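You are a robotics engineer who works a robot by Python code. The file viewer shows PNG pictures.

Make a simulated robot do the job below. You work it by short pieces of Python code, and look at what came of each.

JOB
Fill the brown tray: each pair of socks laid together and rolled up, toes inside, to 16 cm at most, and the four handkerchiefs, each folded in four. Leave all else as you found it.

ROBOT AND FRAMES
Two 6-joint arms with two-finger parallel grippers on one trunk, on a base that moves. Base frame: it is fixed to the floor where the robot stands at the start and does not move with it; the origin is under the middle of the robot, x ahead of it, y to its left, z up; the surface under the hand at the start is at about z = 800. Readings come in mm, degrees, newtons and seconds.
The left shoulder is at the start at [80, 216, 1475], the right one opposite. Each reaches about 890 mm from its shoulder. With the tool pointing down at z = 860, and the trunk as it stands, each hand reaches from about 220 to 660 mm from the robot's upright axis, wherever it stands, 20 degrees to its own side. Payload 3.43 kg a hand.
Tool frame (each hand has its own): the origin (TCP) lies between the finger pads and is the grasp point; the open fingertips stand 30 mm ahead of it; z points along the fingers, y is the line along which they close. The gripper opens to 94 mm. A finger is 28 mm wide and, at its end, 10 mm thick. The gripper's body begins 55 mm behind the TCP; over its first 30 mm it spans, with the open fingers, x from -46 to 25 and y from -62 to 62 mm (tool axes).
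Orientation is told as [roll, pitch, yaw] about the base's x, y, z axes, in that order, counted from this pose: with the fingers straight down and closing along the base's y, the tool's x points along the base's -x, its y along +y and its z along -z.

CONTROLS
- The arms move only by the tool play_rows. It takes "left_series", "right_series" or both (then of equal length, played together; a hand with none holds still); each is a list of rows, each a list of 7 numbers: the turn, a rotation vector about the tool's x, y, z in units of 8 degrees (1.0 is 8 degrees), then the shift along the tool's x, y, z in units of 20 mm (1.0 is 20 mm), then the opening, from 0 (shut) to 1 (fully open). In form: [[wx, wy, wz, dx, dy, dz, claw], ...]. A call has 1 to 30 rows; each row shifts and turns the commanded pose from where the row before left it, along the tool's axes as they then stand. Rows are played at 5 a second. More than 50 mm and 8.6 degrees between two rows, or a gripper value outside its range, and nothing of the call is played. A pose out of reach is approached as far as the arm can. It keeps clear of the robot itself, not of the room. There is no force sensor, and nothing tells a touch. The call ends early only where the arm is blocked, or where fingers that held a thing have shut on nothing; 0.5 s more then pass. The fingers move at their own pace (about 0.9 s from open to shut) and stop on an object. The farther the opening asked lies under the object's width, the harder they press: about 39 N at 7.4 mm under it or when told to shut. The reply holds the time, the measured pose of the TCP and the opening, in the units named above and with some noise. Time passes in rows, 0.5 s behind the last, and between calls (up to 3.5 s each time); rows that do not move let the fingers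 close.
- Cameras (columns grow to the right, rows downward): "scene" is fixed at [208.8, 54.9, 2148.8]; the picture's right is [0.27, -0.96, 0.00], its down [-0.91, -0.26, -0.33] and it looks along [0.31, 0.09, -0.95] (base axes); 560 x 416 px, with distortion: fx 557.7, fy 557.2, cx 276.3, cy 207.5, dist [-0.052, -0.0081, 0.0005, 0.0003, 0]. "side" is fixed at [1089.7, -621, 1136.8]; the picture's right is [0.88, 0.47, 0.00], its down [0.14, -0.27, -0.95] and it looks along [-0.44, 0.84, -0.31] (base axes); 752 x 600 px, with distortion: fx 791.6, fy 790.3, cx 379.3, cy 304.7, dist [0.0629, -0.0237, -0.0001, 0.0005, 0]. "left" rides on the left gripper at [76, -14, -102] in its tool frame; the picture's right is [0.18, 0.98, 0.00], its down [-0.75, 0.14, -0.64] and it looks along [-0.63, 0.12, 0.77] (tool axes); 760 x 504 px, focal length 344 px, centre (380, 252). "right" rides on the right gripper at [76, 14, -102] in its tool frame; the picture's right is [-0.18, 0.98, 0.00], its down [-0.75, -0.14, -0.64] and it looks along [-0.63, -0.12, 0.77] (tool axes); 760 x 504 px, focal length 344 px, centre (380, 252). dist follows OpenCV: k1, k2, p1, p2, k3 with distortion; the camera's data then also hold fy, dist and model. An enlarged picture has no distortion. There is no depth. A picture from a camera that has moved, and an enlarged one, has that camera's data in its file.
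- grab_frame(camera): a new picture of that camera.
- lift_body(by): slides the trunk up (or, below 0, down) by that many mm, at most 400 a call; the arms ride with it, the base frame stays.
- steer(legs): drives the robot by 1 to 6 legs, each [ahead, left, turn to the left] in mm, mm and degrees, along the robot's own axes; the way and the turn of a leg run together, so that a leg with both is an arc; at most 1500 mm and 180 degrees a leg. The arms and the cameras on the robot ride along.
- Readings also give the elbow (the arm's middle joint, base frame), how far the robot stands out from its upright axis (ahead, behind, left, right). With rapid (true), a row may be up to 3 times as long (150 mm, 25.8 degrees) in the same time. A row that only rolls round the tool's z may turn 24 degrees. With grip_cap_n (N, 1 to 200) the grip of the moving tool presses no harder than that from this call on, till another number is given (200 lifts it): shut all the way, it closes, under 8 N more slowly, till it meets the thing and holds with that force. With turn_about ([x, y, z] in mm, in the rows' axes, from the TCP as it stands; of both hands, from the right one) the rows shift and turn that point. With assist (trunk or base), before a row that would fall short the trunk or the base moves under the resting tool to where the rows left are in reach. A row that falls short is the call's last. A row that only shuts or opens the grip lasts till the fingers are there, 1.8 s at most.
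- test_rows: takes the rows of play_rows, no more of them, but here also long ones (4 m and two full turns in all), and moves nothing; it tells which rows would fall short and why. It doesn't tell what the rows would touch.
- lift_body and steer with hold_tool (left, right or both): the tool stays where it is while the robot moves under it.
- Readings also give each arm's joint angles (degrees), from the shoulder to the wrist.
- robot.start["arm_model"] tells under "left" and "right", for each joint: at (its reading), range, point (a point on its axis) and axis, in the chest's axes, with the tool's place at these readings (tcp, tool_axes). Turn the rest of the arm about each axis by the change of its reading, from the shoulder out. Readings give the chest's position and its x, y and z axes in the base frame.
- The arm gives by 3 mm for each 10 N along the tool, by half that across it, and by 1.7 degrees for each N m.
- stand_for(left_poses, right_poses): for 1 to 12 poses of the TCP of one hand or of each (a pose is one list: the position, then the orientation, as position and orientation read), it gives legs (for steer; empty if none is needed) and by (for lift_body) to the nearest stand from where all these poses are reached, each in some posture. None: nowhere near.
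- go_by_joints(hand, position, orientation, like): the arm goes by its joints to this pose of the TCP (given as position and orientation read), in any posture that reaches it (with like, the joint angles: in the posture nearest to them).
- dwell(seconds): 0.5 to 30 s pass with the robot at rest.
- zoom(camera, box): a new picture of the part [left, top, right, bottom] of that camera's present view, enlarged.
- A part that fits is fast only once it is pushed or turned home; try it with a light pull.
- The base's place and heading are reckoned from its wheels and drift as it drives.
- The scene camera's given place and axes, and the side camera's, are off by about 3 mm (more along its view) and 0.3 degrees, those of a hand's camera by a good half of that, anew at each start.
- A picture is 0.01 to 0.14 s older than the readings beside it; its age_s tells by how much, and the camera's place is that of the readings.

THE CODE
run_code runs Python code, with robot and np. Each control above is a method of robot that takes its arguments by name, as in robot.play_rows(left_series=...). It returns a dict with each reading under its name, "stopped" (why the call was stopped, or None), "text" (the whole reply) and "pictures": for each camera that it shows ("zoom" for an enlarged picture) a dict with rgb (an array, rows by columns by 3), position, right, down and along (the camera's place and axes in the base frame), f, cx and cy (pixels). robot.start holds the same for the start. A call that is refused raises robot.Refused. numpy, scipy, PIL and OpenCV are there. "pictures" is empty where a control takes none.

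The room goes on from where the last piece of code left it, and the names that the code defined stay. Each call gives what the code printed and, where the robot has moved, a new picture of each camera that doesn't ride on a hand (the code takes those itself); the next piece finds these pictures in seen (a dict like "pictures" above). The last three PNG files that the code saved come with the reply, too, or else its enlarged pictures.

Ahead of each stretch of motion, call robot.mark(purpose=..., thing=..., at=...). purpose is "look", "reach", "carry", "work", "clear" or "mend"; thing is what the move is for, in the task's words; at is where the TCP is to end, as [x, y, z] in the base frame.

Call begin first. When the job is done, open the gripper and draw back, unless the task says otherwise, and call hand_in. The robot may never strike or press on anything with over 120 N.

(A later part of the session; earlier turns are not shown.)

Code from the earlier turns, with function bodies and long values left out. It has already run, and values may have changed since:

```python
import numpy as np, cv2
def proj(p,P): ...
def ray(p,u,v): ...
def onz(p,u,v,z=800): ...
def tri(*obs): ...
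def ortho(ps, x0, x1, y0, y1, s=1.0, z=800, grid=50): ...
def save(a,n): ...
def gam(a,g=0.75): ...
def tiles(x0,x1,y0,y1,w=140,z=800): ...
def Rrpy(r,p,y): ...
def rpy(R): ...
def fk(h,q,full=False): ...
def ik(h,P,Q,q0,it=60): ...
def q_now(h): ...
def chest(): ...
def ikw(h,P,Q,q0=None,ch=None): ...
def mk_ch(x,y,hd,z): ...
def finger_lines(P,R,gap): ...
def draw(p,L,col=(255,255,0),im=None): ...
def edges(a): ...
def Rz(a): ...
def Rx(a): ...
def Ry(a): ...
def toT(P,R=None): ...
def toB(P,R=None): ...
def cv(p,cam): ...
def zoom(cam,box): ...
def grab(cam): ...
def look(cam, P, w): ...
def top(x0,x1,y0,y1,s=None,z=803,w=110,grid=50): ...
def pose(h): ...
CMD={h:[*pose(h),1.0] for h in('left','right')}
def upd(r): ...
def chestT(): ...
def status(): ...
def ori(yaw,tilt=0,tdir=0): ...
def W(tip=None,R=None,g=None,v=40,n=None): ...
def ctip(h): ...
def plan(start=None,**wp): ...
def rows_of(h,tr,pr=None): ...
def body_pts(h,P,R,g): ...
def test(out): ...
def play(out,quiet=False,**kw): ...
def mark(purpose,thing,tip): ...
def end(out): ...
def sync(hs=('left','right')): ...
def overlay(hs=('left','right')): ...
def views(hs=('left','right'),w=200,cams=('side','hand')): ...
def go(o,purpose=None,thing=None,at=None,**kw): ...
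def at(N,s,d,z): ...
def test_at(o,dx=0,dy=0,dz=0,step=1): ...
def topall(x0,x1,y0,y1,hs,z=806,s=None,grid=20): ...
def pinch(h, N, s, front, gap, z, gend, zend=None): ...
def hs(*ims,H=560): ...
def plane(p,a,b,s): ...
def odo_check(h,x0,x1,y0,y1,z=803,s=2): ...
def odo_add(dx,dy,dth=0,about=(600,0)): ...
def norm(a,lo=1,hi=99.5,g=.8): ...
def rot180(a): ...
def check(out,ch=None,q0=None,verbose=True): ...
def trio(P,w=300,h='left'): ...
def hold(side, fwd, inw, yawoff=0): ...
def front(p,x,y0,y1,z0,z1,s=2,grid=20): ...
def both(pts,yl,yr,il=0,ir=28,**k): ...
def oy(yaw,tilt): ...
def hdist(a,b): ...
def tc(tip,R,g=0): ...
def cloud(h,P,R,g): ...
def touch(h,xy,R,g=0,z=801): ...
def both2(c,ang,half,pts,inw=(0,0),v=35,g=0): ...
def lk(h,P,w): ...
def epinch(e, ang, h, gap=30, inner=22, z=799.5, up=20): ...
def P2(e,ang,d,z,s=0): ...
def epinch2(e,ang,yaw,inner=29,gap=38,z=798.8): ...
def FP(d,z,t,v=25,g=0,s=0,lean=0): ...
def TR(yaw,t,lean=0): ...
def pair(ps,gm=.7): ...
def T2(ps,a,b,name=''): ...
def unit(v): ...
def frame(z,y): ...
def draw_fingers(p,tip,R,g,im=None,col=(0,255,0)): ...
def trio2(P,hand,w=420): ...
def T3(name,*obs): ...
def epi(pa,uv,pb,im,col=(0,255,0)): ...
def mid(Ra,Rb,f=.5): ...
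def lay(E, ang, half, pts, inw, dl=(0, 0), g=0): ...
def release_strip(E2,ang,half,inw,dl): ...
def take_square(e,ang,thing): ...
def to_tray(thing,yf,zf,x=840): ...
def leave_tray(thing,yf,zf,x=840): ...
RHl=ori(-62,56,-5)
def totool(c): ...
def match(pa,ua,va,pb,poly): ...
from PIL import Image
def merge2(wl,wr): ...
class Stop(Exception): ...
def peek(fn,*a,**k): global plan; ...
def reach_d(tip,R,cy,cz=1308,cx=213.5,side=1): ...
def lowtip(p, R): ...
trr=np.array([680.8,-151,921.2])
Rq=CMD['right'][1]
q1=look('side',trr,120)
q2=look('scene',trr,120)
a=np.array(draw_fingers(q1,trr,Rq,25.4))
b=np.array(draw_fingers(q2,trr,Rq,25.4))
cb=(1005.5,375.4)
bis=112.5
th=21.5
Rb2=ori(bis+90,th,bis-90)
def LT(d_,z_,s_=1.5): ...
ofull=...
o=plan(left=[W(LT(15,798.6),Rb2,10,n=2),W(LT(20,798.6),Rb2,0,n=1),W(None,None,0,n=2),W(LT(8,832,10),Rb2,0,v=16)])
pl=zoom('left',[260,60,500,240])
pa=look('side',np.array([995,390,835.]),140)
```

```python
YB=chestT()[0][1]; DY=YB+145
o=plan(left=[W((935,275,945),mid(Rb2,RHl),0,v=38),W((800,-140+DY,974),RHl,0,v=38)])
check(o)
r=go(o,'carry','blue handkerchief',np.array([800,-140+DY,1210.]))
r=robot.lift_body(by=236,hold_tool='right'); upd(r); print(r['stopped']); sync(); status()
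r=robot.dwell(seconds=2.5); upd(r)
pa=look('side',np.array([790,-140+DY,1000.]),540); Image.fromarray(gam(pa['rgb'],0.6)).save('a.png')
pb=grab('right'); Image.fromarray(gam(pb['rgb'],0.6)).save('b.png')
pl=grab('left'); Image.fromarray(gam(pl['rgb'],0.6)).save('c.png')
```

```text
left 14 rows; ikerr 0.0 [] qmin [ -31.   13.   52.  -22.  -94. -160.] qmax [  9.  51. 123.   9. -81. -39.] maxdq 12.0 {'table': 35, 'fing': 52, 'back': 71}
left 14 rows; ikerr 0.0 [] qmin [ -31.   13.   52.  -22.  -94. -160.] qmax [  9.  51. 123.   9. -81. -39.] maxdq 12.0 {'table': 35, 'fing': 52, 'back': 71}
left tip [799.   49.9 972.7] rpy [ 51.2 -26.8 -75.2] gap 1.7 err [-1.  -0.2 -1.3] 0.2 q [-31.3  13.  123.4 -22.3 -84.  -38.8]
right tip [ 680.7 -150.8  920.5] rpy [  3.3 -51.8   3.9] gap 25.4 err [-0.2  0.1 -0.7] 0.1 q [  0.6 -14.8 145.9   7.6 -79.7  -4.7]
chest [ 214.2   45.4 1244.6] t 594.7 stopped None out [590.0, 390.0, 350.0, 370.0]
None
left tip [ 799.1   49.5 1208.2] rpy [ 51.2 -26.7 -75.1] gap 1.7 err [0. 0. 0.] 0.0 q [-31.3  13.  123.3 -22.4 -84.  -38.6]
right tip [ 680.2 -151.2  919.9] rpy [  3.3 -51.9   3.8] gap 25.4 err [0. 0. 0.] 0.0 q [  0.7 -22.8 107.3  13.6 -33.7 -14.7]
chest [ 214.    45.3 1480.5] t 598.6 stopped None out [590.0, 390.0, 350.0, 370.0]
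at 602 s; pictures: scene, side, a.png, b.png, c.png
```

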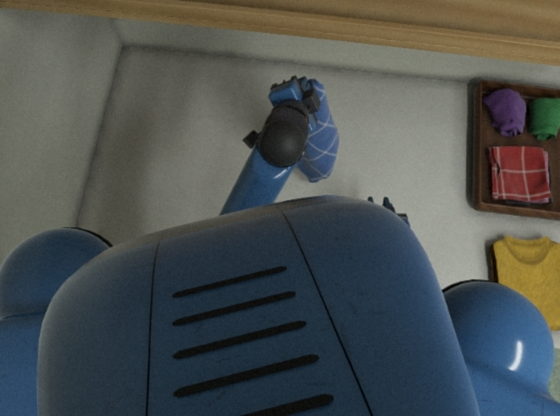

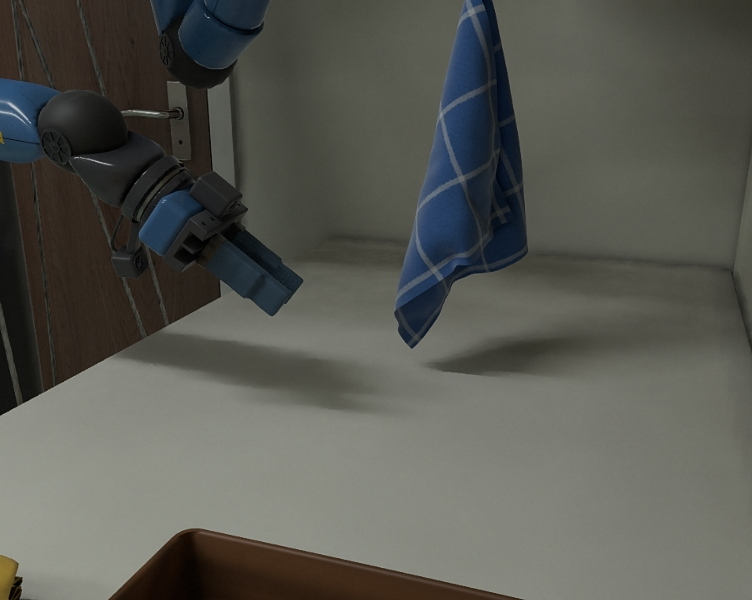

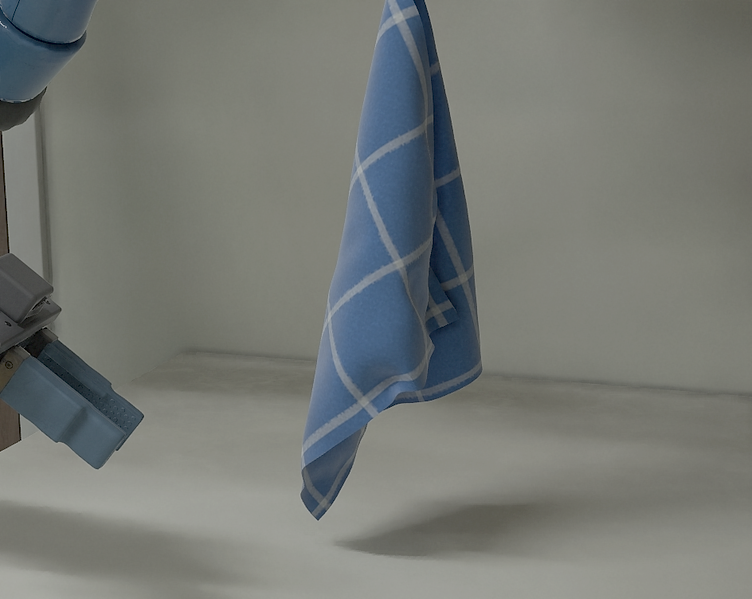

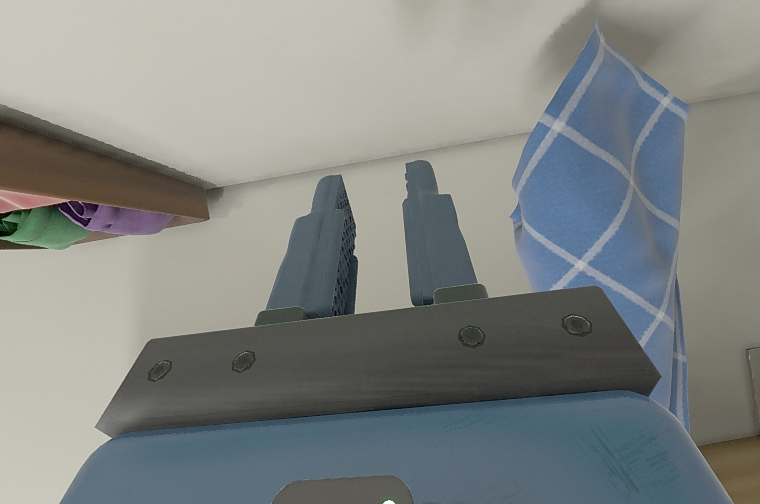

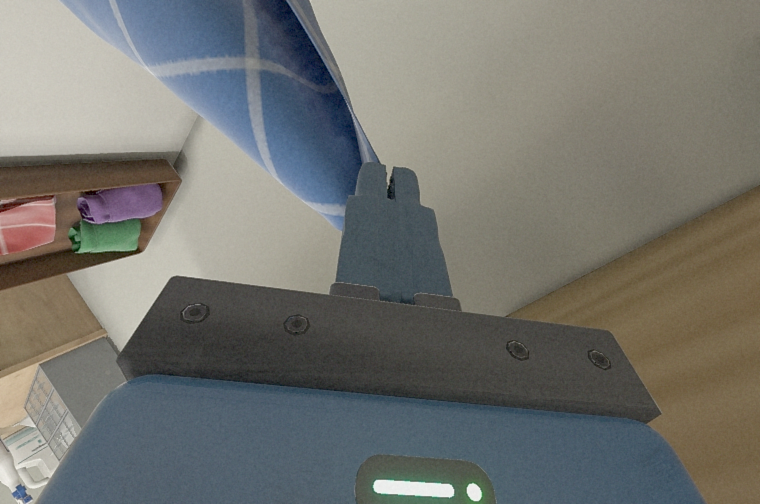

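```python
pa=look('side',np.array([800,30,960.]),230); Image.fromarray(gam(pa['rgb'],0.6)).save('a.png')
pa2=look('side',np.array([800,40,1110.]),230); Image.fromarray(gam(pa2['rgb'],0.6)).save('b.png')
pc=look('scene',np.array([800,30,1000.]),260); Image.fromarray(cv2.resize(gam(pc['rgb'],0.6),None,fx=1.5,fy=1.5,interpolation=cv2.INTER_CUBIC)).save('c.png')
```

```text
at 606 s; pictures: a.png, b.png, c.png
```

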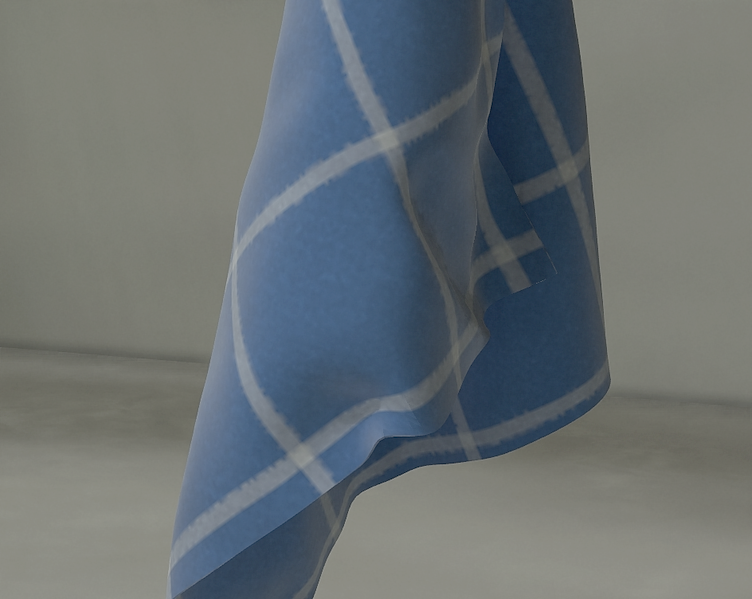

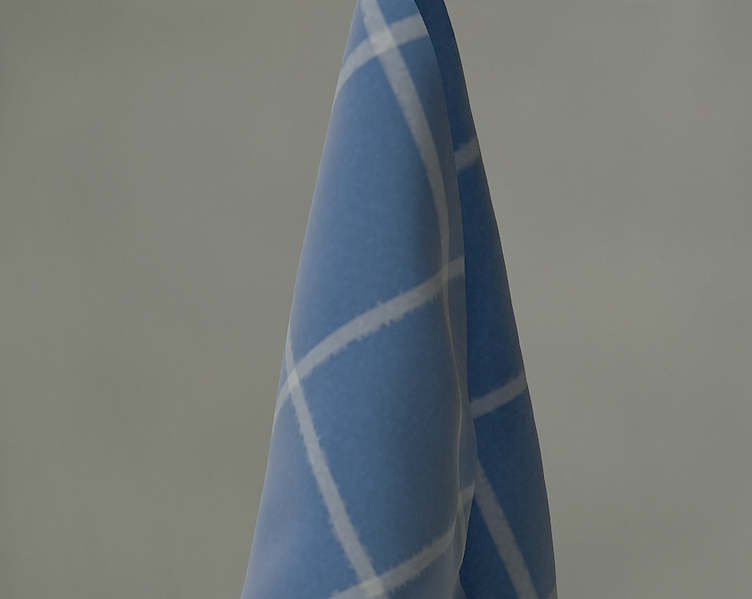

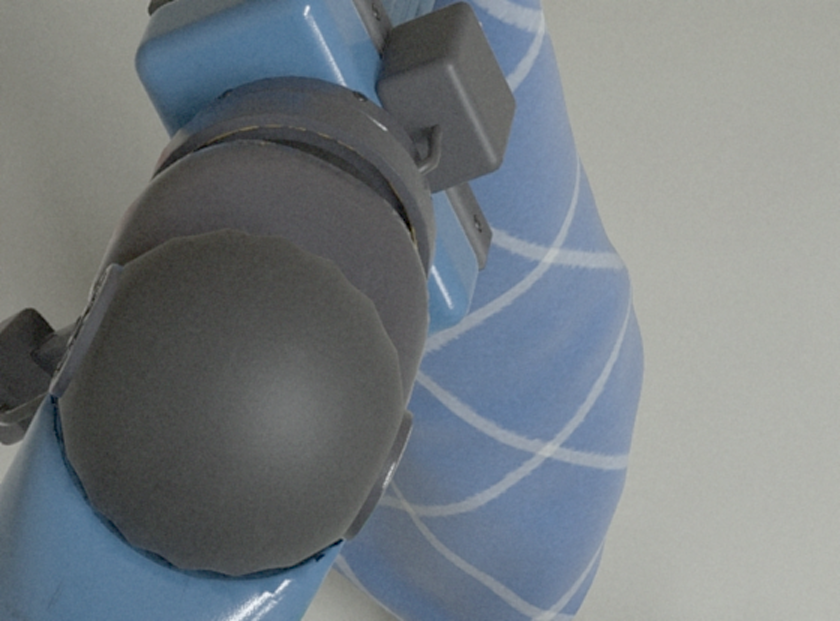

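```python
pa=look('side',np.array([800,30,960.]),230); Image.fromarray(gam(pa['rgb'],0.6)).save('a.png')
pb=zoom('right',[470,0,740,330]); Image.fromarray(gam(pb['rgb'],0.7)).save('b.png')
pl=zoom('left',[40,0,420,250]); Image.fromarray(gam(pl['rgb'],0.6)).save('c.png')
print(np.round(RHl,2))
```

```text
[[-0.23  0.51  0.83]
 [ 0.86  0.5  -0.07]
 [-0.45  0.7  -0.56]]
at 606 s; pictures: a.png, b.png, c.png
```

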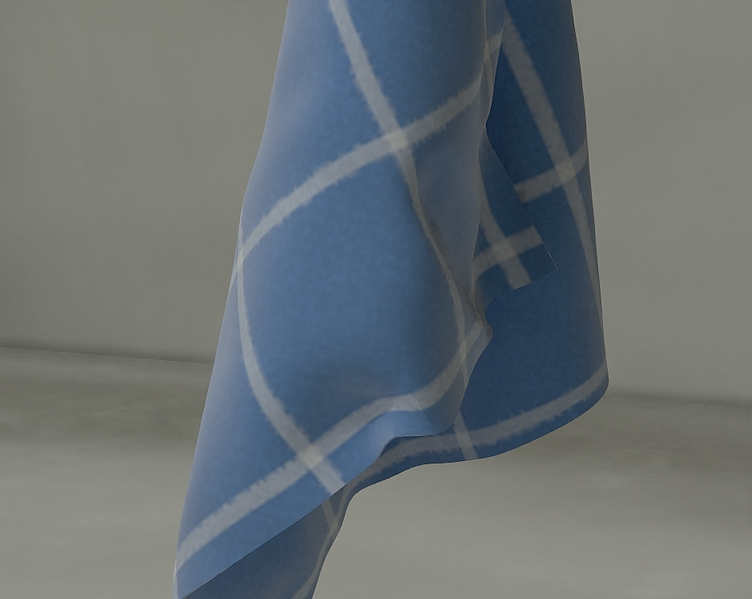

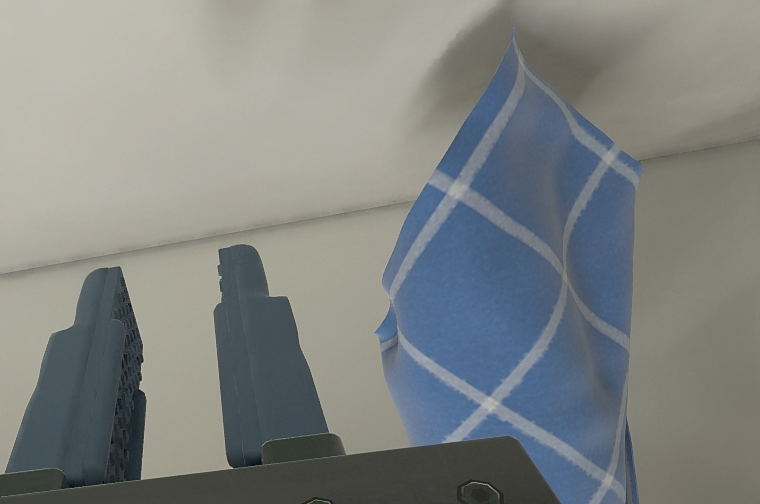

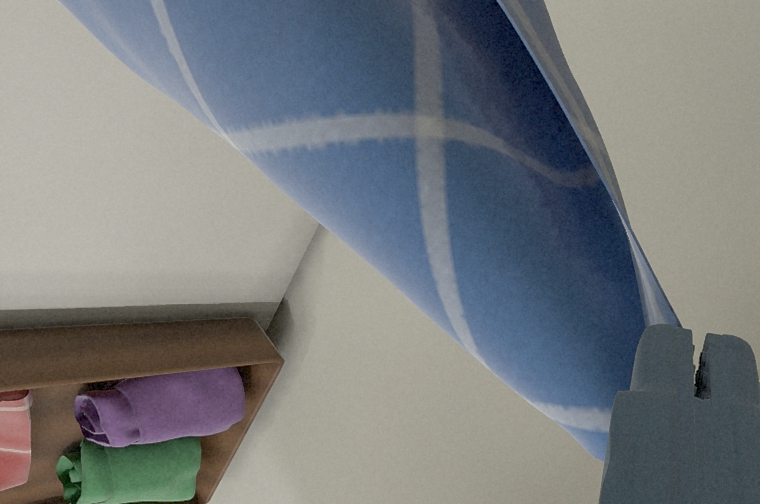

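```python
cB=T3('cornerB',(pa,557,270),(pb,375,333))
T3('stripe end',(pa,540,237),(pb,380,347))
bot=[(375,333),(383,322),(391,305),(385,290),(382,280),(400,235),(430,180)]
for uv in [(520,287),(490,303),(491,337),(445,428),(385,440),(340,490)]:
    b=match(pa,*uv,pb,bot); print(uv,round(b[0],2),np.round(b[1],1),np.round(b[2]))
from scipy.spatial.transform import Rotation as Rot
def rz(a): return Rot.from_euler('z',a,degrees=True).as_matrix()
for rot in (-60,-80,-100,-115):
  for tp_ in [(700,40,1205),(660,20,1205),(640,-20,1205)]:
    Rn=rz(rot)@RHl
    o=plan(left=[W(((799+tp_[0])/2-15,(50+tp_[1])/2,1205),rz(rot*0.4)@RHl,0),W(tp_,Rn,0)])
    print(rot,tp_,end=' '); check(o)
```

```text
cornerB [864.  -24.9 961. ] [23.2 23.2]
stripe end [859.4 -25.3 970.2] [23.1 23.1]
(520, 287) 41.63 [853.3 -24.8 979.1] [375. 333.]
(490, 303) 37.11 [845.7 -28.4 974.7] [375. 333.]
(491, 337) 27.62 [846.7 -29.8 965.4] [375. 333.]
(445, 428) 2.03 [836.7 -39.5 940.5] [375. 333.]
(385, 440) 0.01 [820.6 -44.  936.8] [378. 329.]
(340, 490) 0.01 [807.4 -41.4 920.1] [387. 295.]
-60 (700, 40, 1205) left 8 rows; ikerr 0.0 [] qmin [-30.   3. 129. -15. -97. -92.] qmax [ -7.   9. 137.  45. -83. -45.] maxdq 9.0 {'shelf': 59}
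-60 (660, 20, 1205) left 8 rows; ikerr 0.0 [] qmin [-31.  -1. 130. -16. -95. -88.] qmax [-12.   8. 141.  41. -83. -44.] maxdq 9.0 {'shelf': 62}
-60 (640, -20, 1205) left 8 rows; ikerr 0.0 [] qmin [-33.  -1. 129. -17. -92. -84.] qmax [-21.   9. 141.  35. -84. -43.] maxdq 8.0 {'shelf': 64}
-80 (700, 40, 1205) left 10 rows; ikerr 0.0 [] qmin [ -29.    4.  119.  -14. -107. -105.] qmax [ -3.  16. 135.  59. -83. -46.] maxdq 10.0 {'shelf': 41}
-80 (660, 20, 1205) left 10 rows; ikerr 0.0 [] qmin [ -30.    2.  126.  -15. -106. -101.] qmax [ -7.  11. 138.  58. -83. -45.] maxdq 10.0 {'shelf': 59}
-80 (640, -20, 1205) left 10 rows; ikerr 0.0 [] qmin [ -31.    1.  128.  -16. -103.  -98.] qmax [-14.   9. 138.  53. -83. -45.] maxdq 9.0 {'shelf': 60}
-100 (700, 40, 1205) left 13 rows; ikerr 16.7 [12] qmin [ -29.    5.  104.  -14. -115. -117.] qmax [ -3.  25. 134.  68. -82. -46.] maxdq 10.0 {'shelf': -14}
-100 (660, 20, 1205) left 13 rows; ikerr 11.7 [12] qmin [ -29.    3.  112.  -15. -115. -113.] qmax [ -6.  20. 136.  68. -83. -45.] maxdq 9.0 {'shelf': 16}
-100 (640, -20, 1205) left 13 rows; ikerr 0.0 [] qmin [ -30.    3.  115.  -15. -114. -110.] qmax [-12.  18. 136.  65. -83. -45.] maxdq 9.0 {'shelf': 34}
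-115 (700, 40, 1205) left 15 rows; ikerr 59.3 [12, 13, 14] qmin [ -29.    6.   93.  -14. -115. -127.] qmax [ -2.  31. 133.  70. -82. -46.] maxdq 10.0 {'shelf': -24}
-115 (660, 20, 1205) left 15 rows; ikerr 54.0 [12, 13, 14] qmin [ -29.    4.  102.  -14. -115. -122.] qmax [ -5.  26. 135.  72. -83. -45.] maxdq 9.0 {'shelf': -20}
-115 (640, -20, 1205) left 15 rows; ikerr 34.9 [13, 14] qmin [ -30.    4.  104.  -15. -115. -119.] qmax [-10.  25. 135.  70. -83. -45.] maxdq 9.0 {'shelf': -6}
at 606 s; pictures: none, as the robot has not moved
```

```python
for yaw_,tl_,td_,tp_ in [(-185,56,-62,(745,30,1205)),(-180,56,-65,(745,30,1205)),(-190,56,-70,(735,20,1205))]:
    Rn=ori(yaw_,tl_,td_); print(yaw_,td_,'normal az',round(np.degrees(np.arctan2(Rn[1,1],Rn[0,1]))),np.round(Rn[:,0],2))
    Rm=ori((yaw_-62)/2,56,(td_-5)/2)
    o=plan(left=[W((765,45,1203),Rm,0,n=10),W(tp_,Rn,0,n=10)]); check(o); print(test_at(o))
```

```text
-185 -62 normal az -111 [0.88 0.12 0.45]
left 20 rows; ikerr 0.0 [] qmin [ -30.    7.  124.  -20.  -93. -157.] qmax [ -8.  12. 130.  41. -79. -44.] maxdq 6.0 {'shelf': 27}
every row is in reach
-180 -65 normal az -105 [0.92 0.17 0.35]
left 20 rows; ikerr 0.0 [] qmin [ -30.    7.  122.  -19.  -94. -151.] qmax [ -7.  13. 130.  44. -79. -44.] maxdq 6.0 {'shelf': 37}
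every row is in reach
-190 -70 normal az -116 [0.91 0.03 0.41]
left 20 rows; ikerr 0.0 [] qmin [ -30.    7.  121.  -19.  -97. -159.] qmax [ -8.  14. 130.  47. -78. -45.] maxdq 7.0 {'shelf': 30}
every row is in reach
at 606 s; pictures: scene, side
```

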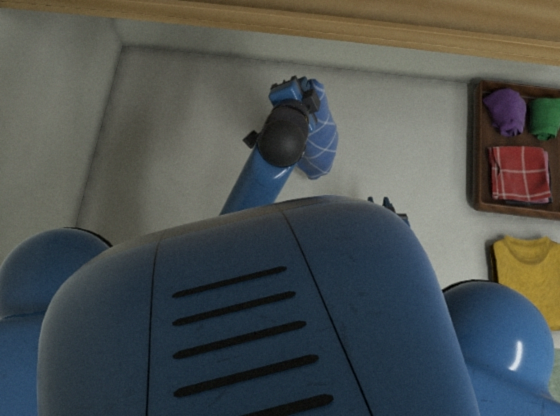

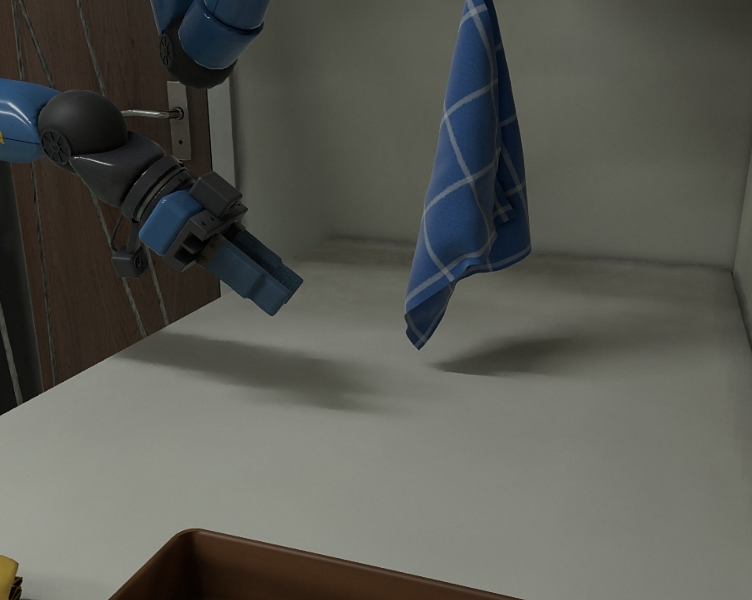

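```python
RHb=ori(-180,56,-65); Rm=ori(-121,56,-35)
o=plan(left=[W((765,45,1203),Rm,0,n=9),W((742,30,1203),RHb,0,n=10)])
r=go(o,'work','blue handkerchief')
r=robot.dwell(seconds=3.0); upd(r)
pa=look('side',np.array([735,20,990.]),430); Image.fromarray(gam(pa['rgb'],0.6)).save('a.png')
pb=grab('right'); Image.fromarray(gam(pb['rgb'],0.6)).save('b.png')
pl=grab('left'); Image.fromarray(gam(pl['rgb'],0.6)).save('c.png')
```

```text
left 19 rows; ikerr 0.0 [] qmin [ -30.    7.  122.  -19.  -94. -151.] qmax [ -8.  13. 130.  44. -79. -45.] maxdq 7.0 {'shelf': 39}
left tip [ 742.1   30.5 1203.5] rpy [  53.4   20.4 -169.9] gap 1.7 err [0.3 0.6 0.5] 0.3 q [  -7.3   13.   122.3   44.4  -94.7 -151.3]
right tip [ 680.4 -151.2  920. ] rpy [  3.3 -51.8   3.8] gap 25.4 err [ 0.2 -0.   0.1] 0.1 q [  0.7 -22.8 107.5  13.5 -33.9 -14.6]
chest [ 214.4   45.2 1480.2] t 610.4 stopped None out [580.0, 390.0, 350.0, 370.0]
at 614 s; pictures: scene, side, a.png, b.png, c.png
```

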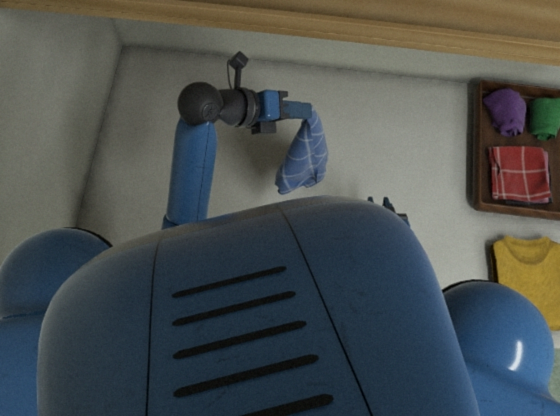

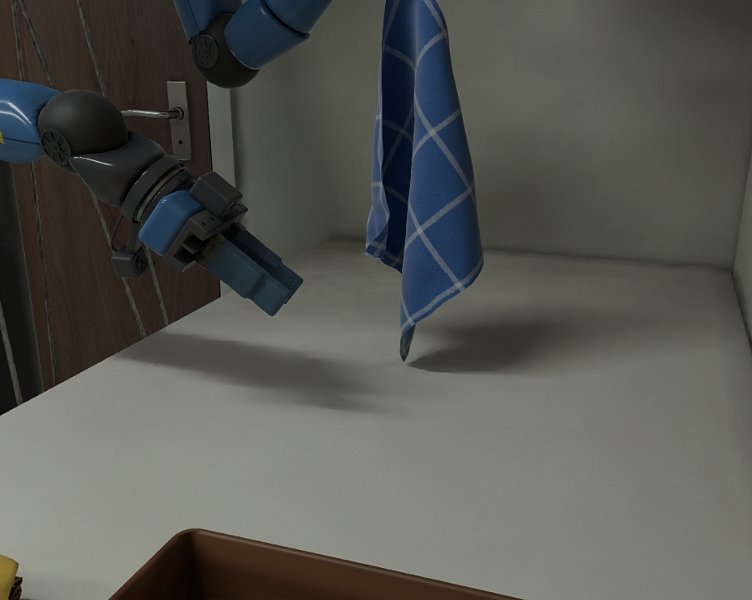

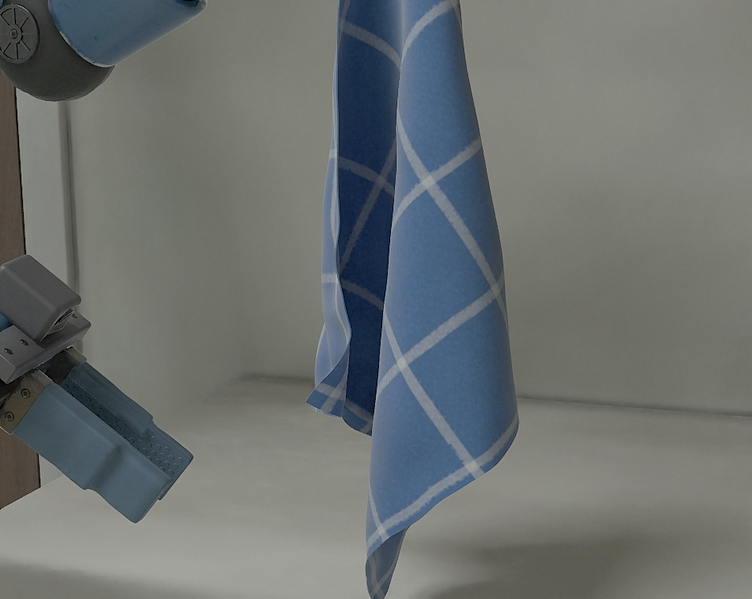

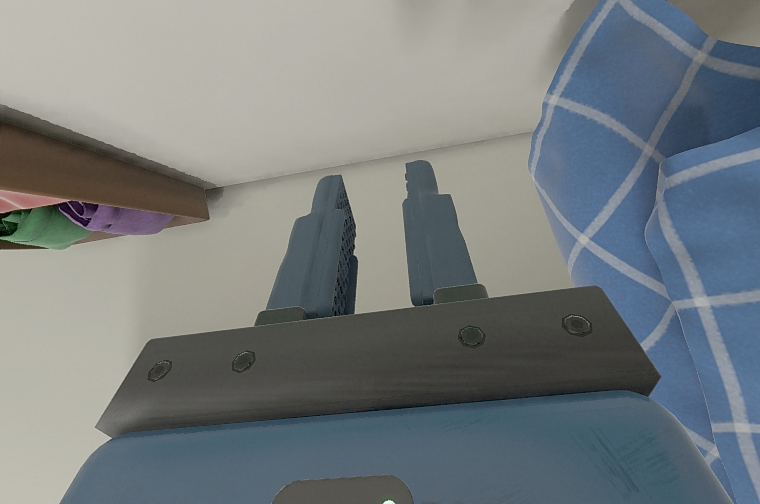

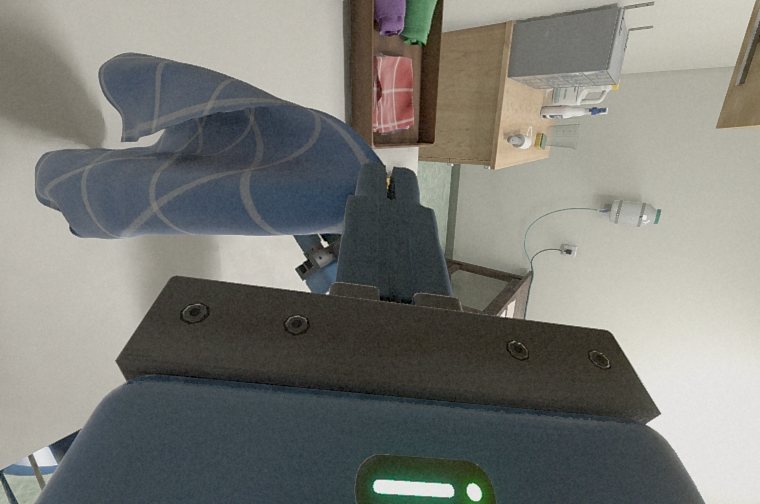

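```python
Pc=np.array([690,10,950.])
pa=look('side',Pc,170); Image.fromarray(gam(pa['rgb'],0.6)).save('a.png')
pb=zoom('right',[560,80,760,330]); Image.fromarray(gam(pb['rgb'],0.7)).save('b.png')
pc=look('scene',np.array([715,20,1000.]),200); Image.fromarray(gam(pc['rgb'],0.6)).save('c.png')
```

```text
at 614 s; pictures: a.png, b.png, c.png
```

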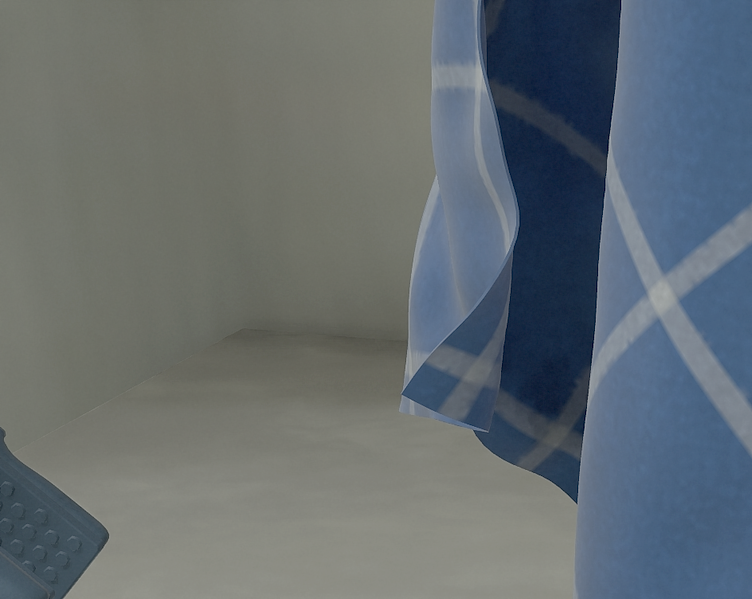

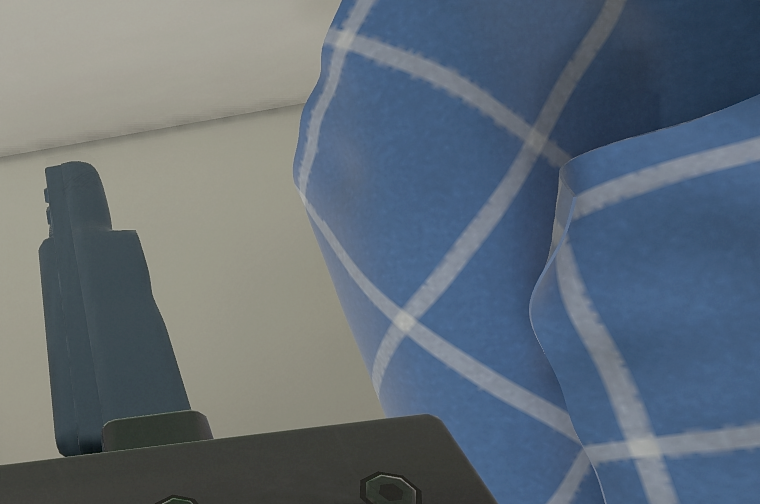

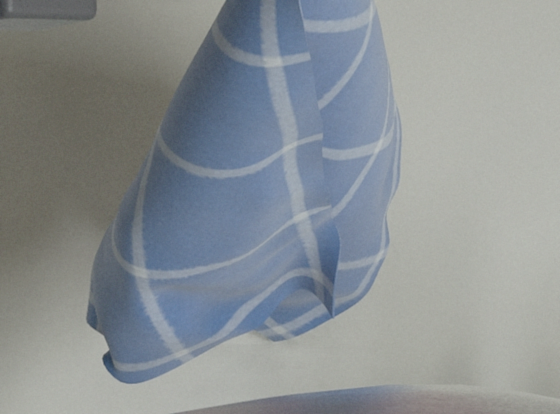

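```python
c0=T3('corner',(pa,402,394),(pb,560,168),(pc,334,317))
T3('corner 2v',(pa,402,394),(pb,560,168))
T3('stripe end on top edge',(pa,421,368),(pb,553,235)) 
T3('kink',(pa,489,430),(pc,315,292))
edgeR=[(560,168),(557,200),(552,245),(540,285),(530,312),(535,335),(555,375),(575,425),(590,470),(605,503)]
for uv in [(421,368),(445,342),(480,300),(510,255),(518,225),(505,160),(487,90)]:
    b=match(pa,*uv,pb,edgeR); print(uv,round(b[0],2),np.round(b[1],1),np.round(b[2]))
botS=[(334,317),(325,300),(312,291),(295,291),(278,303),(255,325),(225,343),(190,361),(140,382),(110,375)]
for uv in [(420,404),(445,417),(470,426),(489,430),(460,427),(420,417),(399,411)]:
    b=match(pa,*uv,pc,botS); print('bot',uv,round(b[0],2),np.round(b[1],1),np.round(b[2]))
botR=[(560,168),(570,159),(620,141),(700,116),(759,95)]
for uv in [(420,404),(445,417),(470,426),(489,430)]:
    b=match(pa,*uv,pb,botR); print('botR',uv,round(b[0],2),np.round(b[1],1),np.round(b[2]))
```

```text
corner [702.7  -6.5 929.9] [3.5 4.1 1.8]
corner 2v [702.8  -8.8 930.4] [3.5 3.5]
stripe end on top edge [707.8 -10.7 941.9] [1.2 1.2]
kink [716.7   4.5 922.9] [2. 2.]
(421, 368) 0.07 [707.6  -9.7 940.5] [554. 224.]
(445, 342) 0.1 [712.5  -7.6 946.3] [551. 248.]
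(480, 300) 0.01 [720.1  -6.1 956. ] [540. 285.]
(510, 255) 0.02 [726.7  -4.9 966.3] [532. 321.]
(518, 225) 0.09 [727.9  -3.1 972.7] [539. 342.]
(505, 160) 0.01 [724.4  -1.8 986.7] [561. 390.]
(487, 90) 0.08 [ 720.3   -1.9 1001.8] [582. 446.]
bot (420, 404) 0.01 [674.3  80.9 908.2] [112. 375.]
bot (445, 417) 0.02 [701.3  23.7 920.8] [261. 319.]
bot (470, 426) 0.0 [714.1   4.5 924.4] [313. 292.]
bot (489, 430) 1.44 [716.   12.2 921.7] [295. 291.]
bot (460, 427) 0.01 [706.1  20.4 919.6] [271. 310.]
bot (420, 417) 0.0 [675.1  78.8 905.4] [117. 377.]
bot (399, 411) 0.03 [674.4  65.7 910. ] [149. 378.]
botR (420, 404) 2.15 [692.6  30.8 921.5] [759.  95.]
botR (445, 417) 0.0 [701.4  23.4 920.9] [694. 118.]
botR (470, 426) 0.01 [711.7  11.3 922.5] [610. 145.]
botR (489, 430) 0.27 [718.2   5.9 923.4] [570. 159.]
at 614 s; pictures: none, as the robot has not moved
```

```python
zt=unit(np.array([0.66,0.67,-0.34])); yt=np.array([-0.62,0.75,0.2])
Rr=frame(zt,yt); print(np.round(Rr,2))
cw=np.array([703.0,-8.0,930.0])
pre=cw-Rr@np.array([10.5,0,25.0]); print(pre)
o=plan(right=[W((672,-85,938),mid(CMD['right'][1],Rr),25,v=30),W(pre,Rr,24,v=22)])
check(o)
r=go(o,'reach','blue handkerchief',cw)
pa=look('side',cw+np.array([5,0,10]),130); Image.fromarray(gam(pa['rgb'],0.6)).save('a.png')
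pb=zoom('right',[260,40,500,240]); Image.fromarray(gam(pb['rgb'],0.7)).save('b.png')
pc=look('scene',cw+np.array([5,0,10]),130); Image.fromarray(gam(pc['rgb'],0.6)).save('c.png')
```

```text
[[-0.39 -0.64  0.66]
 [-0.08  0.74  0.67]
 [-0.92  0.21 -0.34]]
[690.61 -23.92 948.12]
right 6 rows; ikerr 0.0 [] qmin [  1. -24.  95.  27. -47. -73.] qmax [  2. -15. 108.  72. -33. -27.] maxdq 13.0 {'table': 95}
right 6 rows; ikerr 0.0 [] qmin [  1. -24.  95.  27. -47. -73.] qmax [  2. -15. 108.  72. -33. -27.] maxdq 13.0 {'table': 95}
left tip [ 742.7   30.5 1203.5] rpy [  53.4   20.2 -169.8] gap 1.7 err [0.9 0.6 0.5] 0.4 q [  -7.3   13.   122.3   44.4  -94.7 -151.1]
right tip [692.3 -23.8 948.9] rpy [ 31.9 -66.4  10.9] gap 25.4 err [1.6 0.3 0.8] 0.4 q [  1.2 -15.5  95.5  72.1 -46.4 -72. ]
chest [ 215.    45.2 1480.2] t 615.7 stopped None out [580.0, 390.0, 350.0, 370.0]
at 617 s; pictures: scene, side, a.png, b.png, c.png
```

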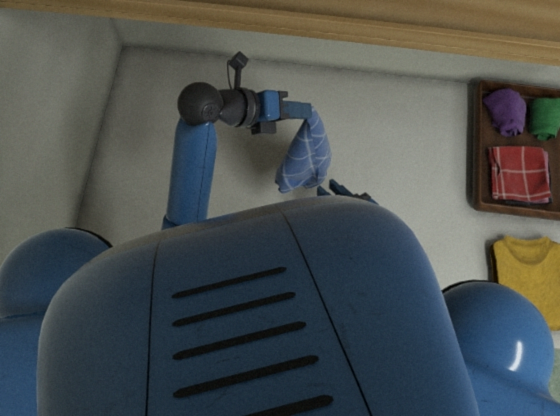

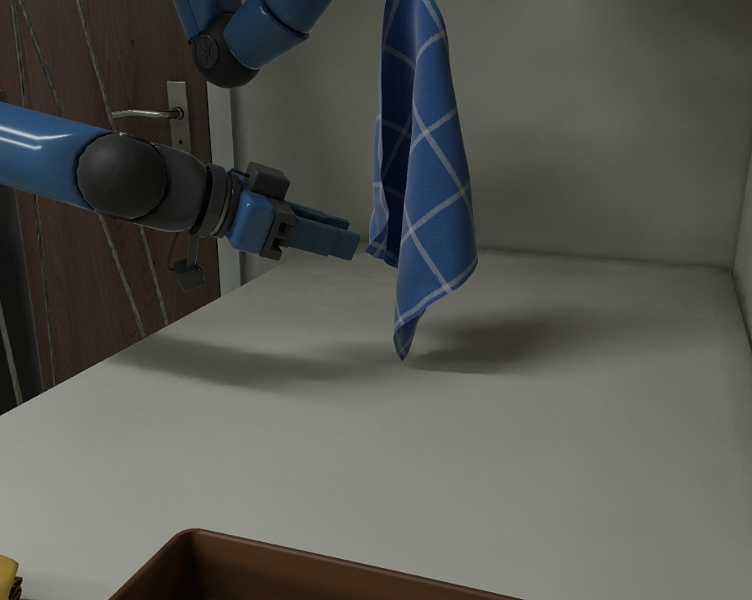

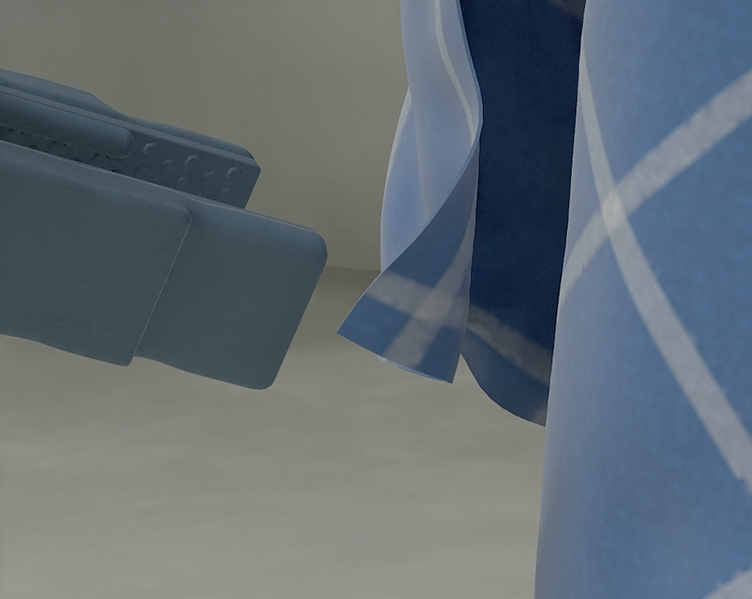

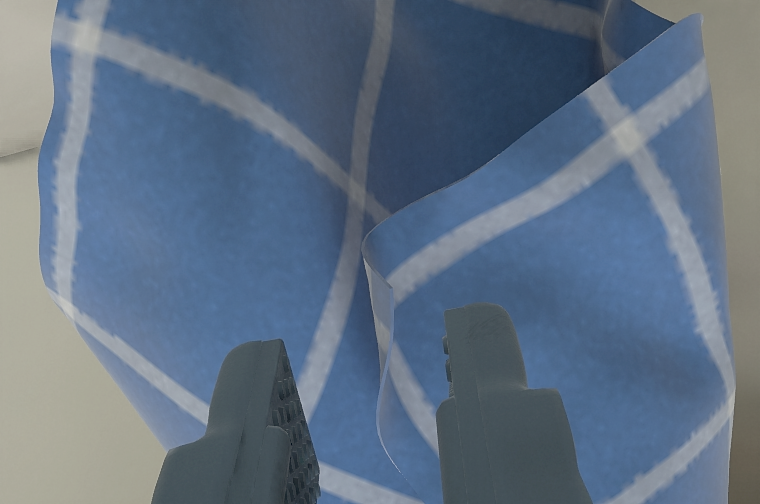

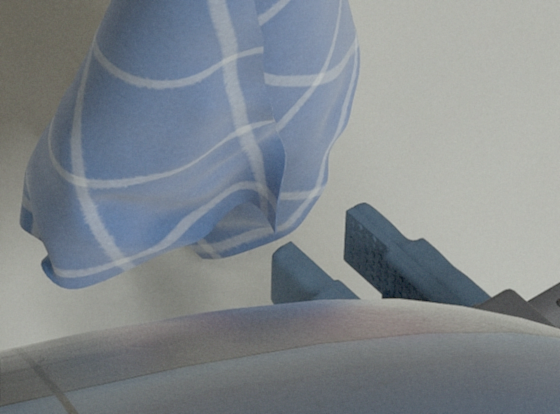

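```python
tp=np.array([692.3,-23.8,948.9])
c0=T3('corner',(pa,337,333),(pb,391,288)); print(totool(c0))
k0=T3('kink',(pa,453,382),(pb,364,243)); print(totool(k0))
pa=look('side',cw+np.array([5,0,10]),130); Image.fromarray(gam(pa['rgb'],0.6)).save('a.png')
pb=zoom('right',[260,40,500,240]); Image.fromarray(gam(pb['rgb'],0.7)).save('b.png')
```

```text
corner [700.3  -8.3 934. ] [0. 0.]
[ 9.3  3.2 20.7]
kink [718.3   2.6 924.2] [0.3 0.3]
[10.3 -2.4 43.2]
at 618 s; pictures: a.png, b.png
```

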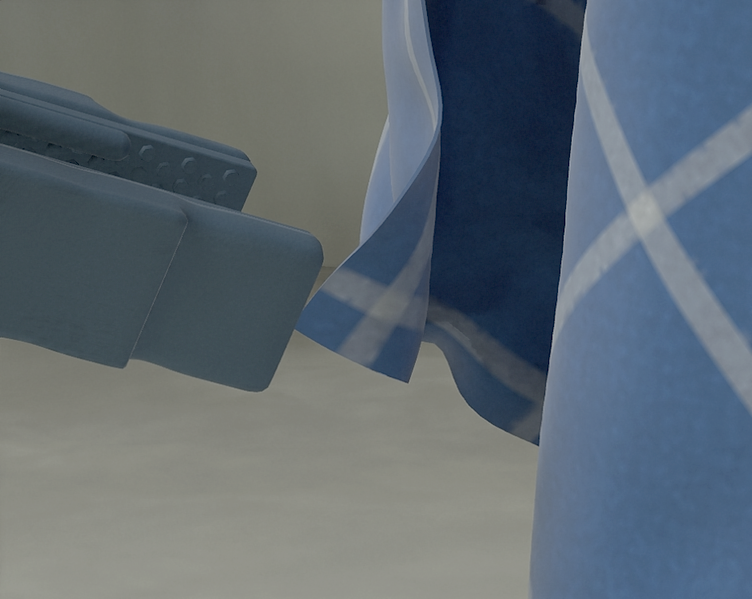

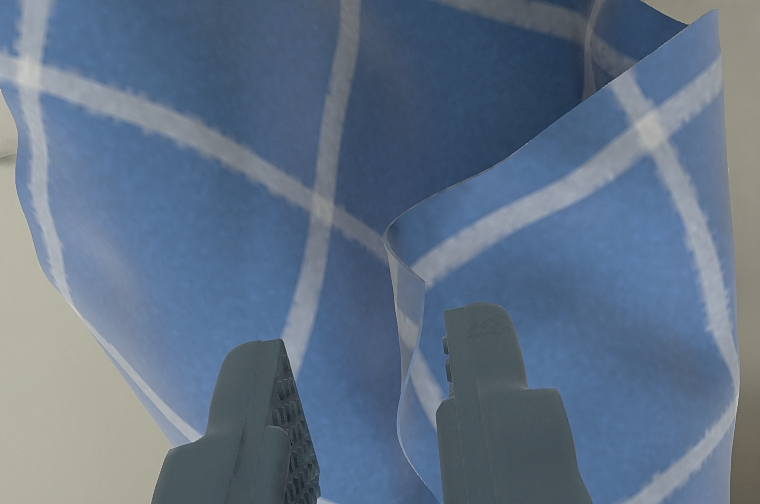

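```python
robot.dwell(seconds=4.0)
ims=[];PS=[]
for i in range(4):
    a_=look('side',cw+np.array([5,0,10]),130); b_=zoom('right',[260,40,500,240]); PS.append((a_,b_))
    ims.append(np.vstack([gam(a_['rgb'],0.6)[150:450,200:600],gam(b_['rgb'],0.7)[150:450,200:600]]))
    if i<3: robot.dwell(seconds=0.5)
Image.fromarray(np.hstack(ims)).save('a.png')
```

```text
at 624 s; pictures: scene, side, a.png
```

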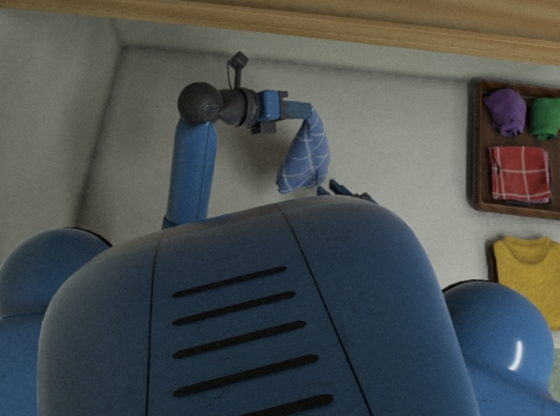

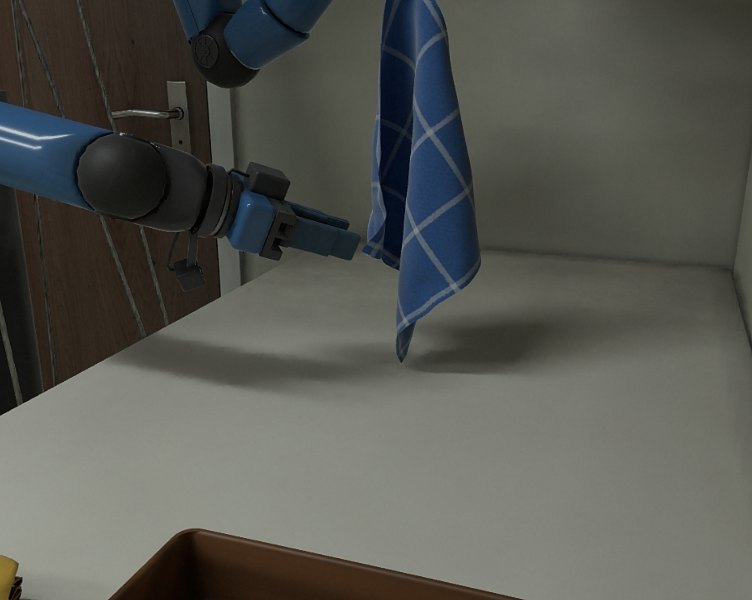

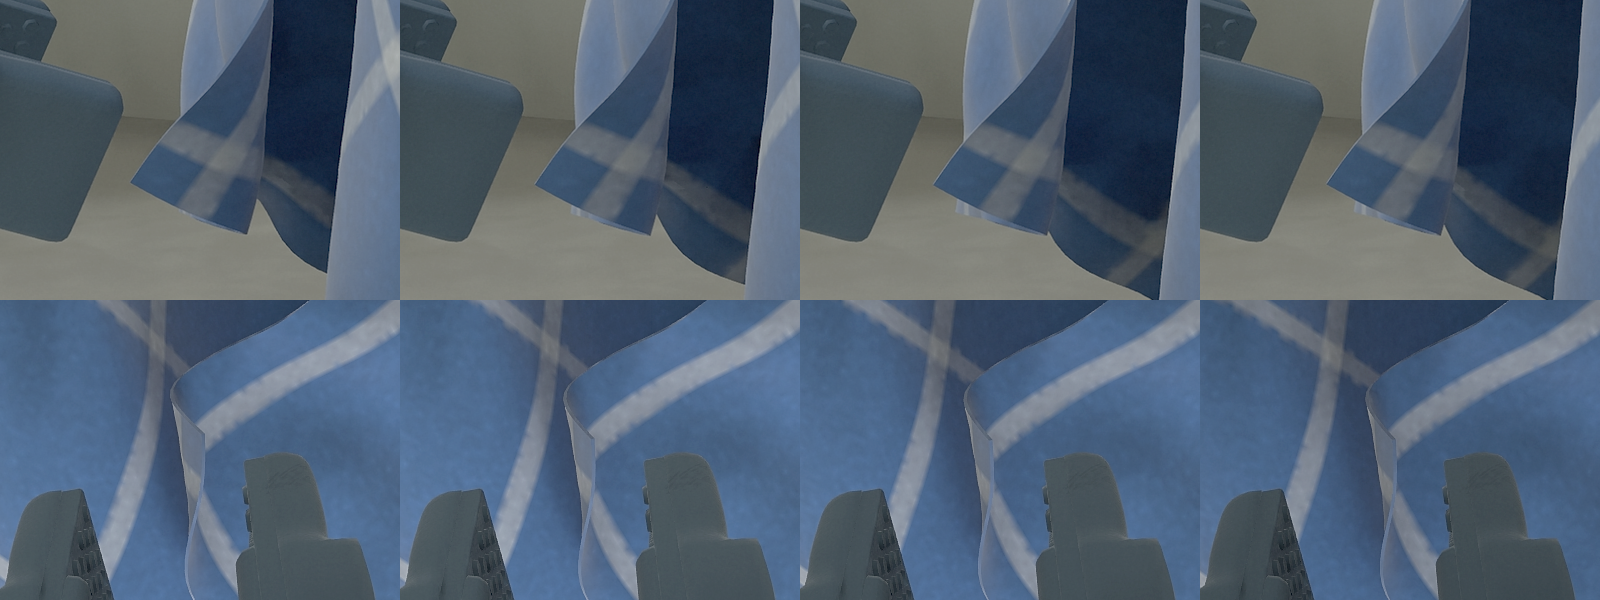

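```python
status(); tp=pre.copy()
c0=T3('corner',(PS[3][0],327,335),(PS[3][1],395,288)); print(totool(c0))
tin=np.array(c0)-Rr@np.array([10.5,-0.5,-15.5]); print(totool(tin))
o=plan(right=[W(tin,Rr,24,v=12),W(tin,Rr,24,n=1)])
r=go(o,'reach','blue handkerchief')
pa=look('side',tin+np.array([0,0,0]),130); Image.fromarray(gam(pa['rgb'],0.6)).save('a.png')
pb=zoom('right',[270,70,470,270]); Image.fromarray(gam(pb['rgb'],0.7)).save('b.png')
```

```text
left tip [ 742.7   30.5 1203.5] rpy [  53.4   20.2 -169.8] gap 1.7 err [0.9 0.6 0.5] 0.4 q [  -7.3   13.   122.3   44.4  -94.7 -151.1]
right tip [692.3 -23.8 948.9] rpy [ 31.9 -66.4  10.9] gap 25.4 err [1.6 0.3 0.8] 0.4 q [  1.2 -15.5  95.5  72.1 -46.4 -72. ]
chest [ 215.    45.2 1480.2] t 615.7 stopped None out [580.0, 390.0, 350.0, 370.0]
corner [698.5  -8.8 934. ] [0.3 0.3]
[ 8.7  3.1 20.1]
[-1.8  3.6 35.6]
right 4 rows; ikerr 0.0 [] qmin [ -4. -14.  90.  73. -44. -72.] qmax [ -2. -12.  93.  73. -41. -72.] maxdq 2.0 {'table': 85}
left tip [ 741.6   30.6 1204. ] rpy [  53.4   20.3 -169.8] gap 1.7 err [-0.2  0.7  1. ] 0.3 q [  -7.3   13.   122.3   44.4  -94.7 -151.1]
right tip [713.    3.3 939.1] rpy [ 31.8 -66.3  10.9] gap 25.4 err [0.3 0.7 0.7] 0.5 q [ -4.8 -11.7  90.4  72.4 -40.4 -71. ]
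chest [ 213.8   45.2 1480.2] t 624.5 stopped None out [580.0, 390.0, 350.0, 370.0]
at 625 s; pictures: scene, side, a.png, b.png
```

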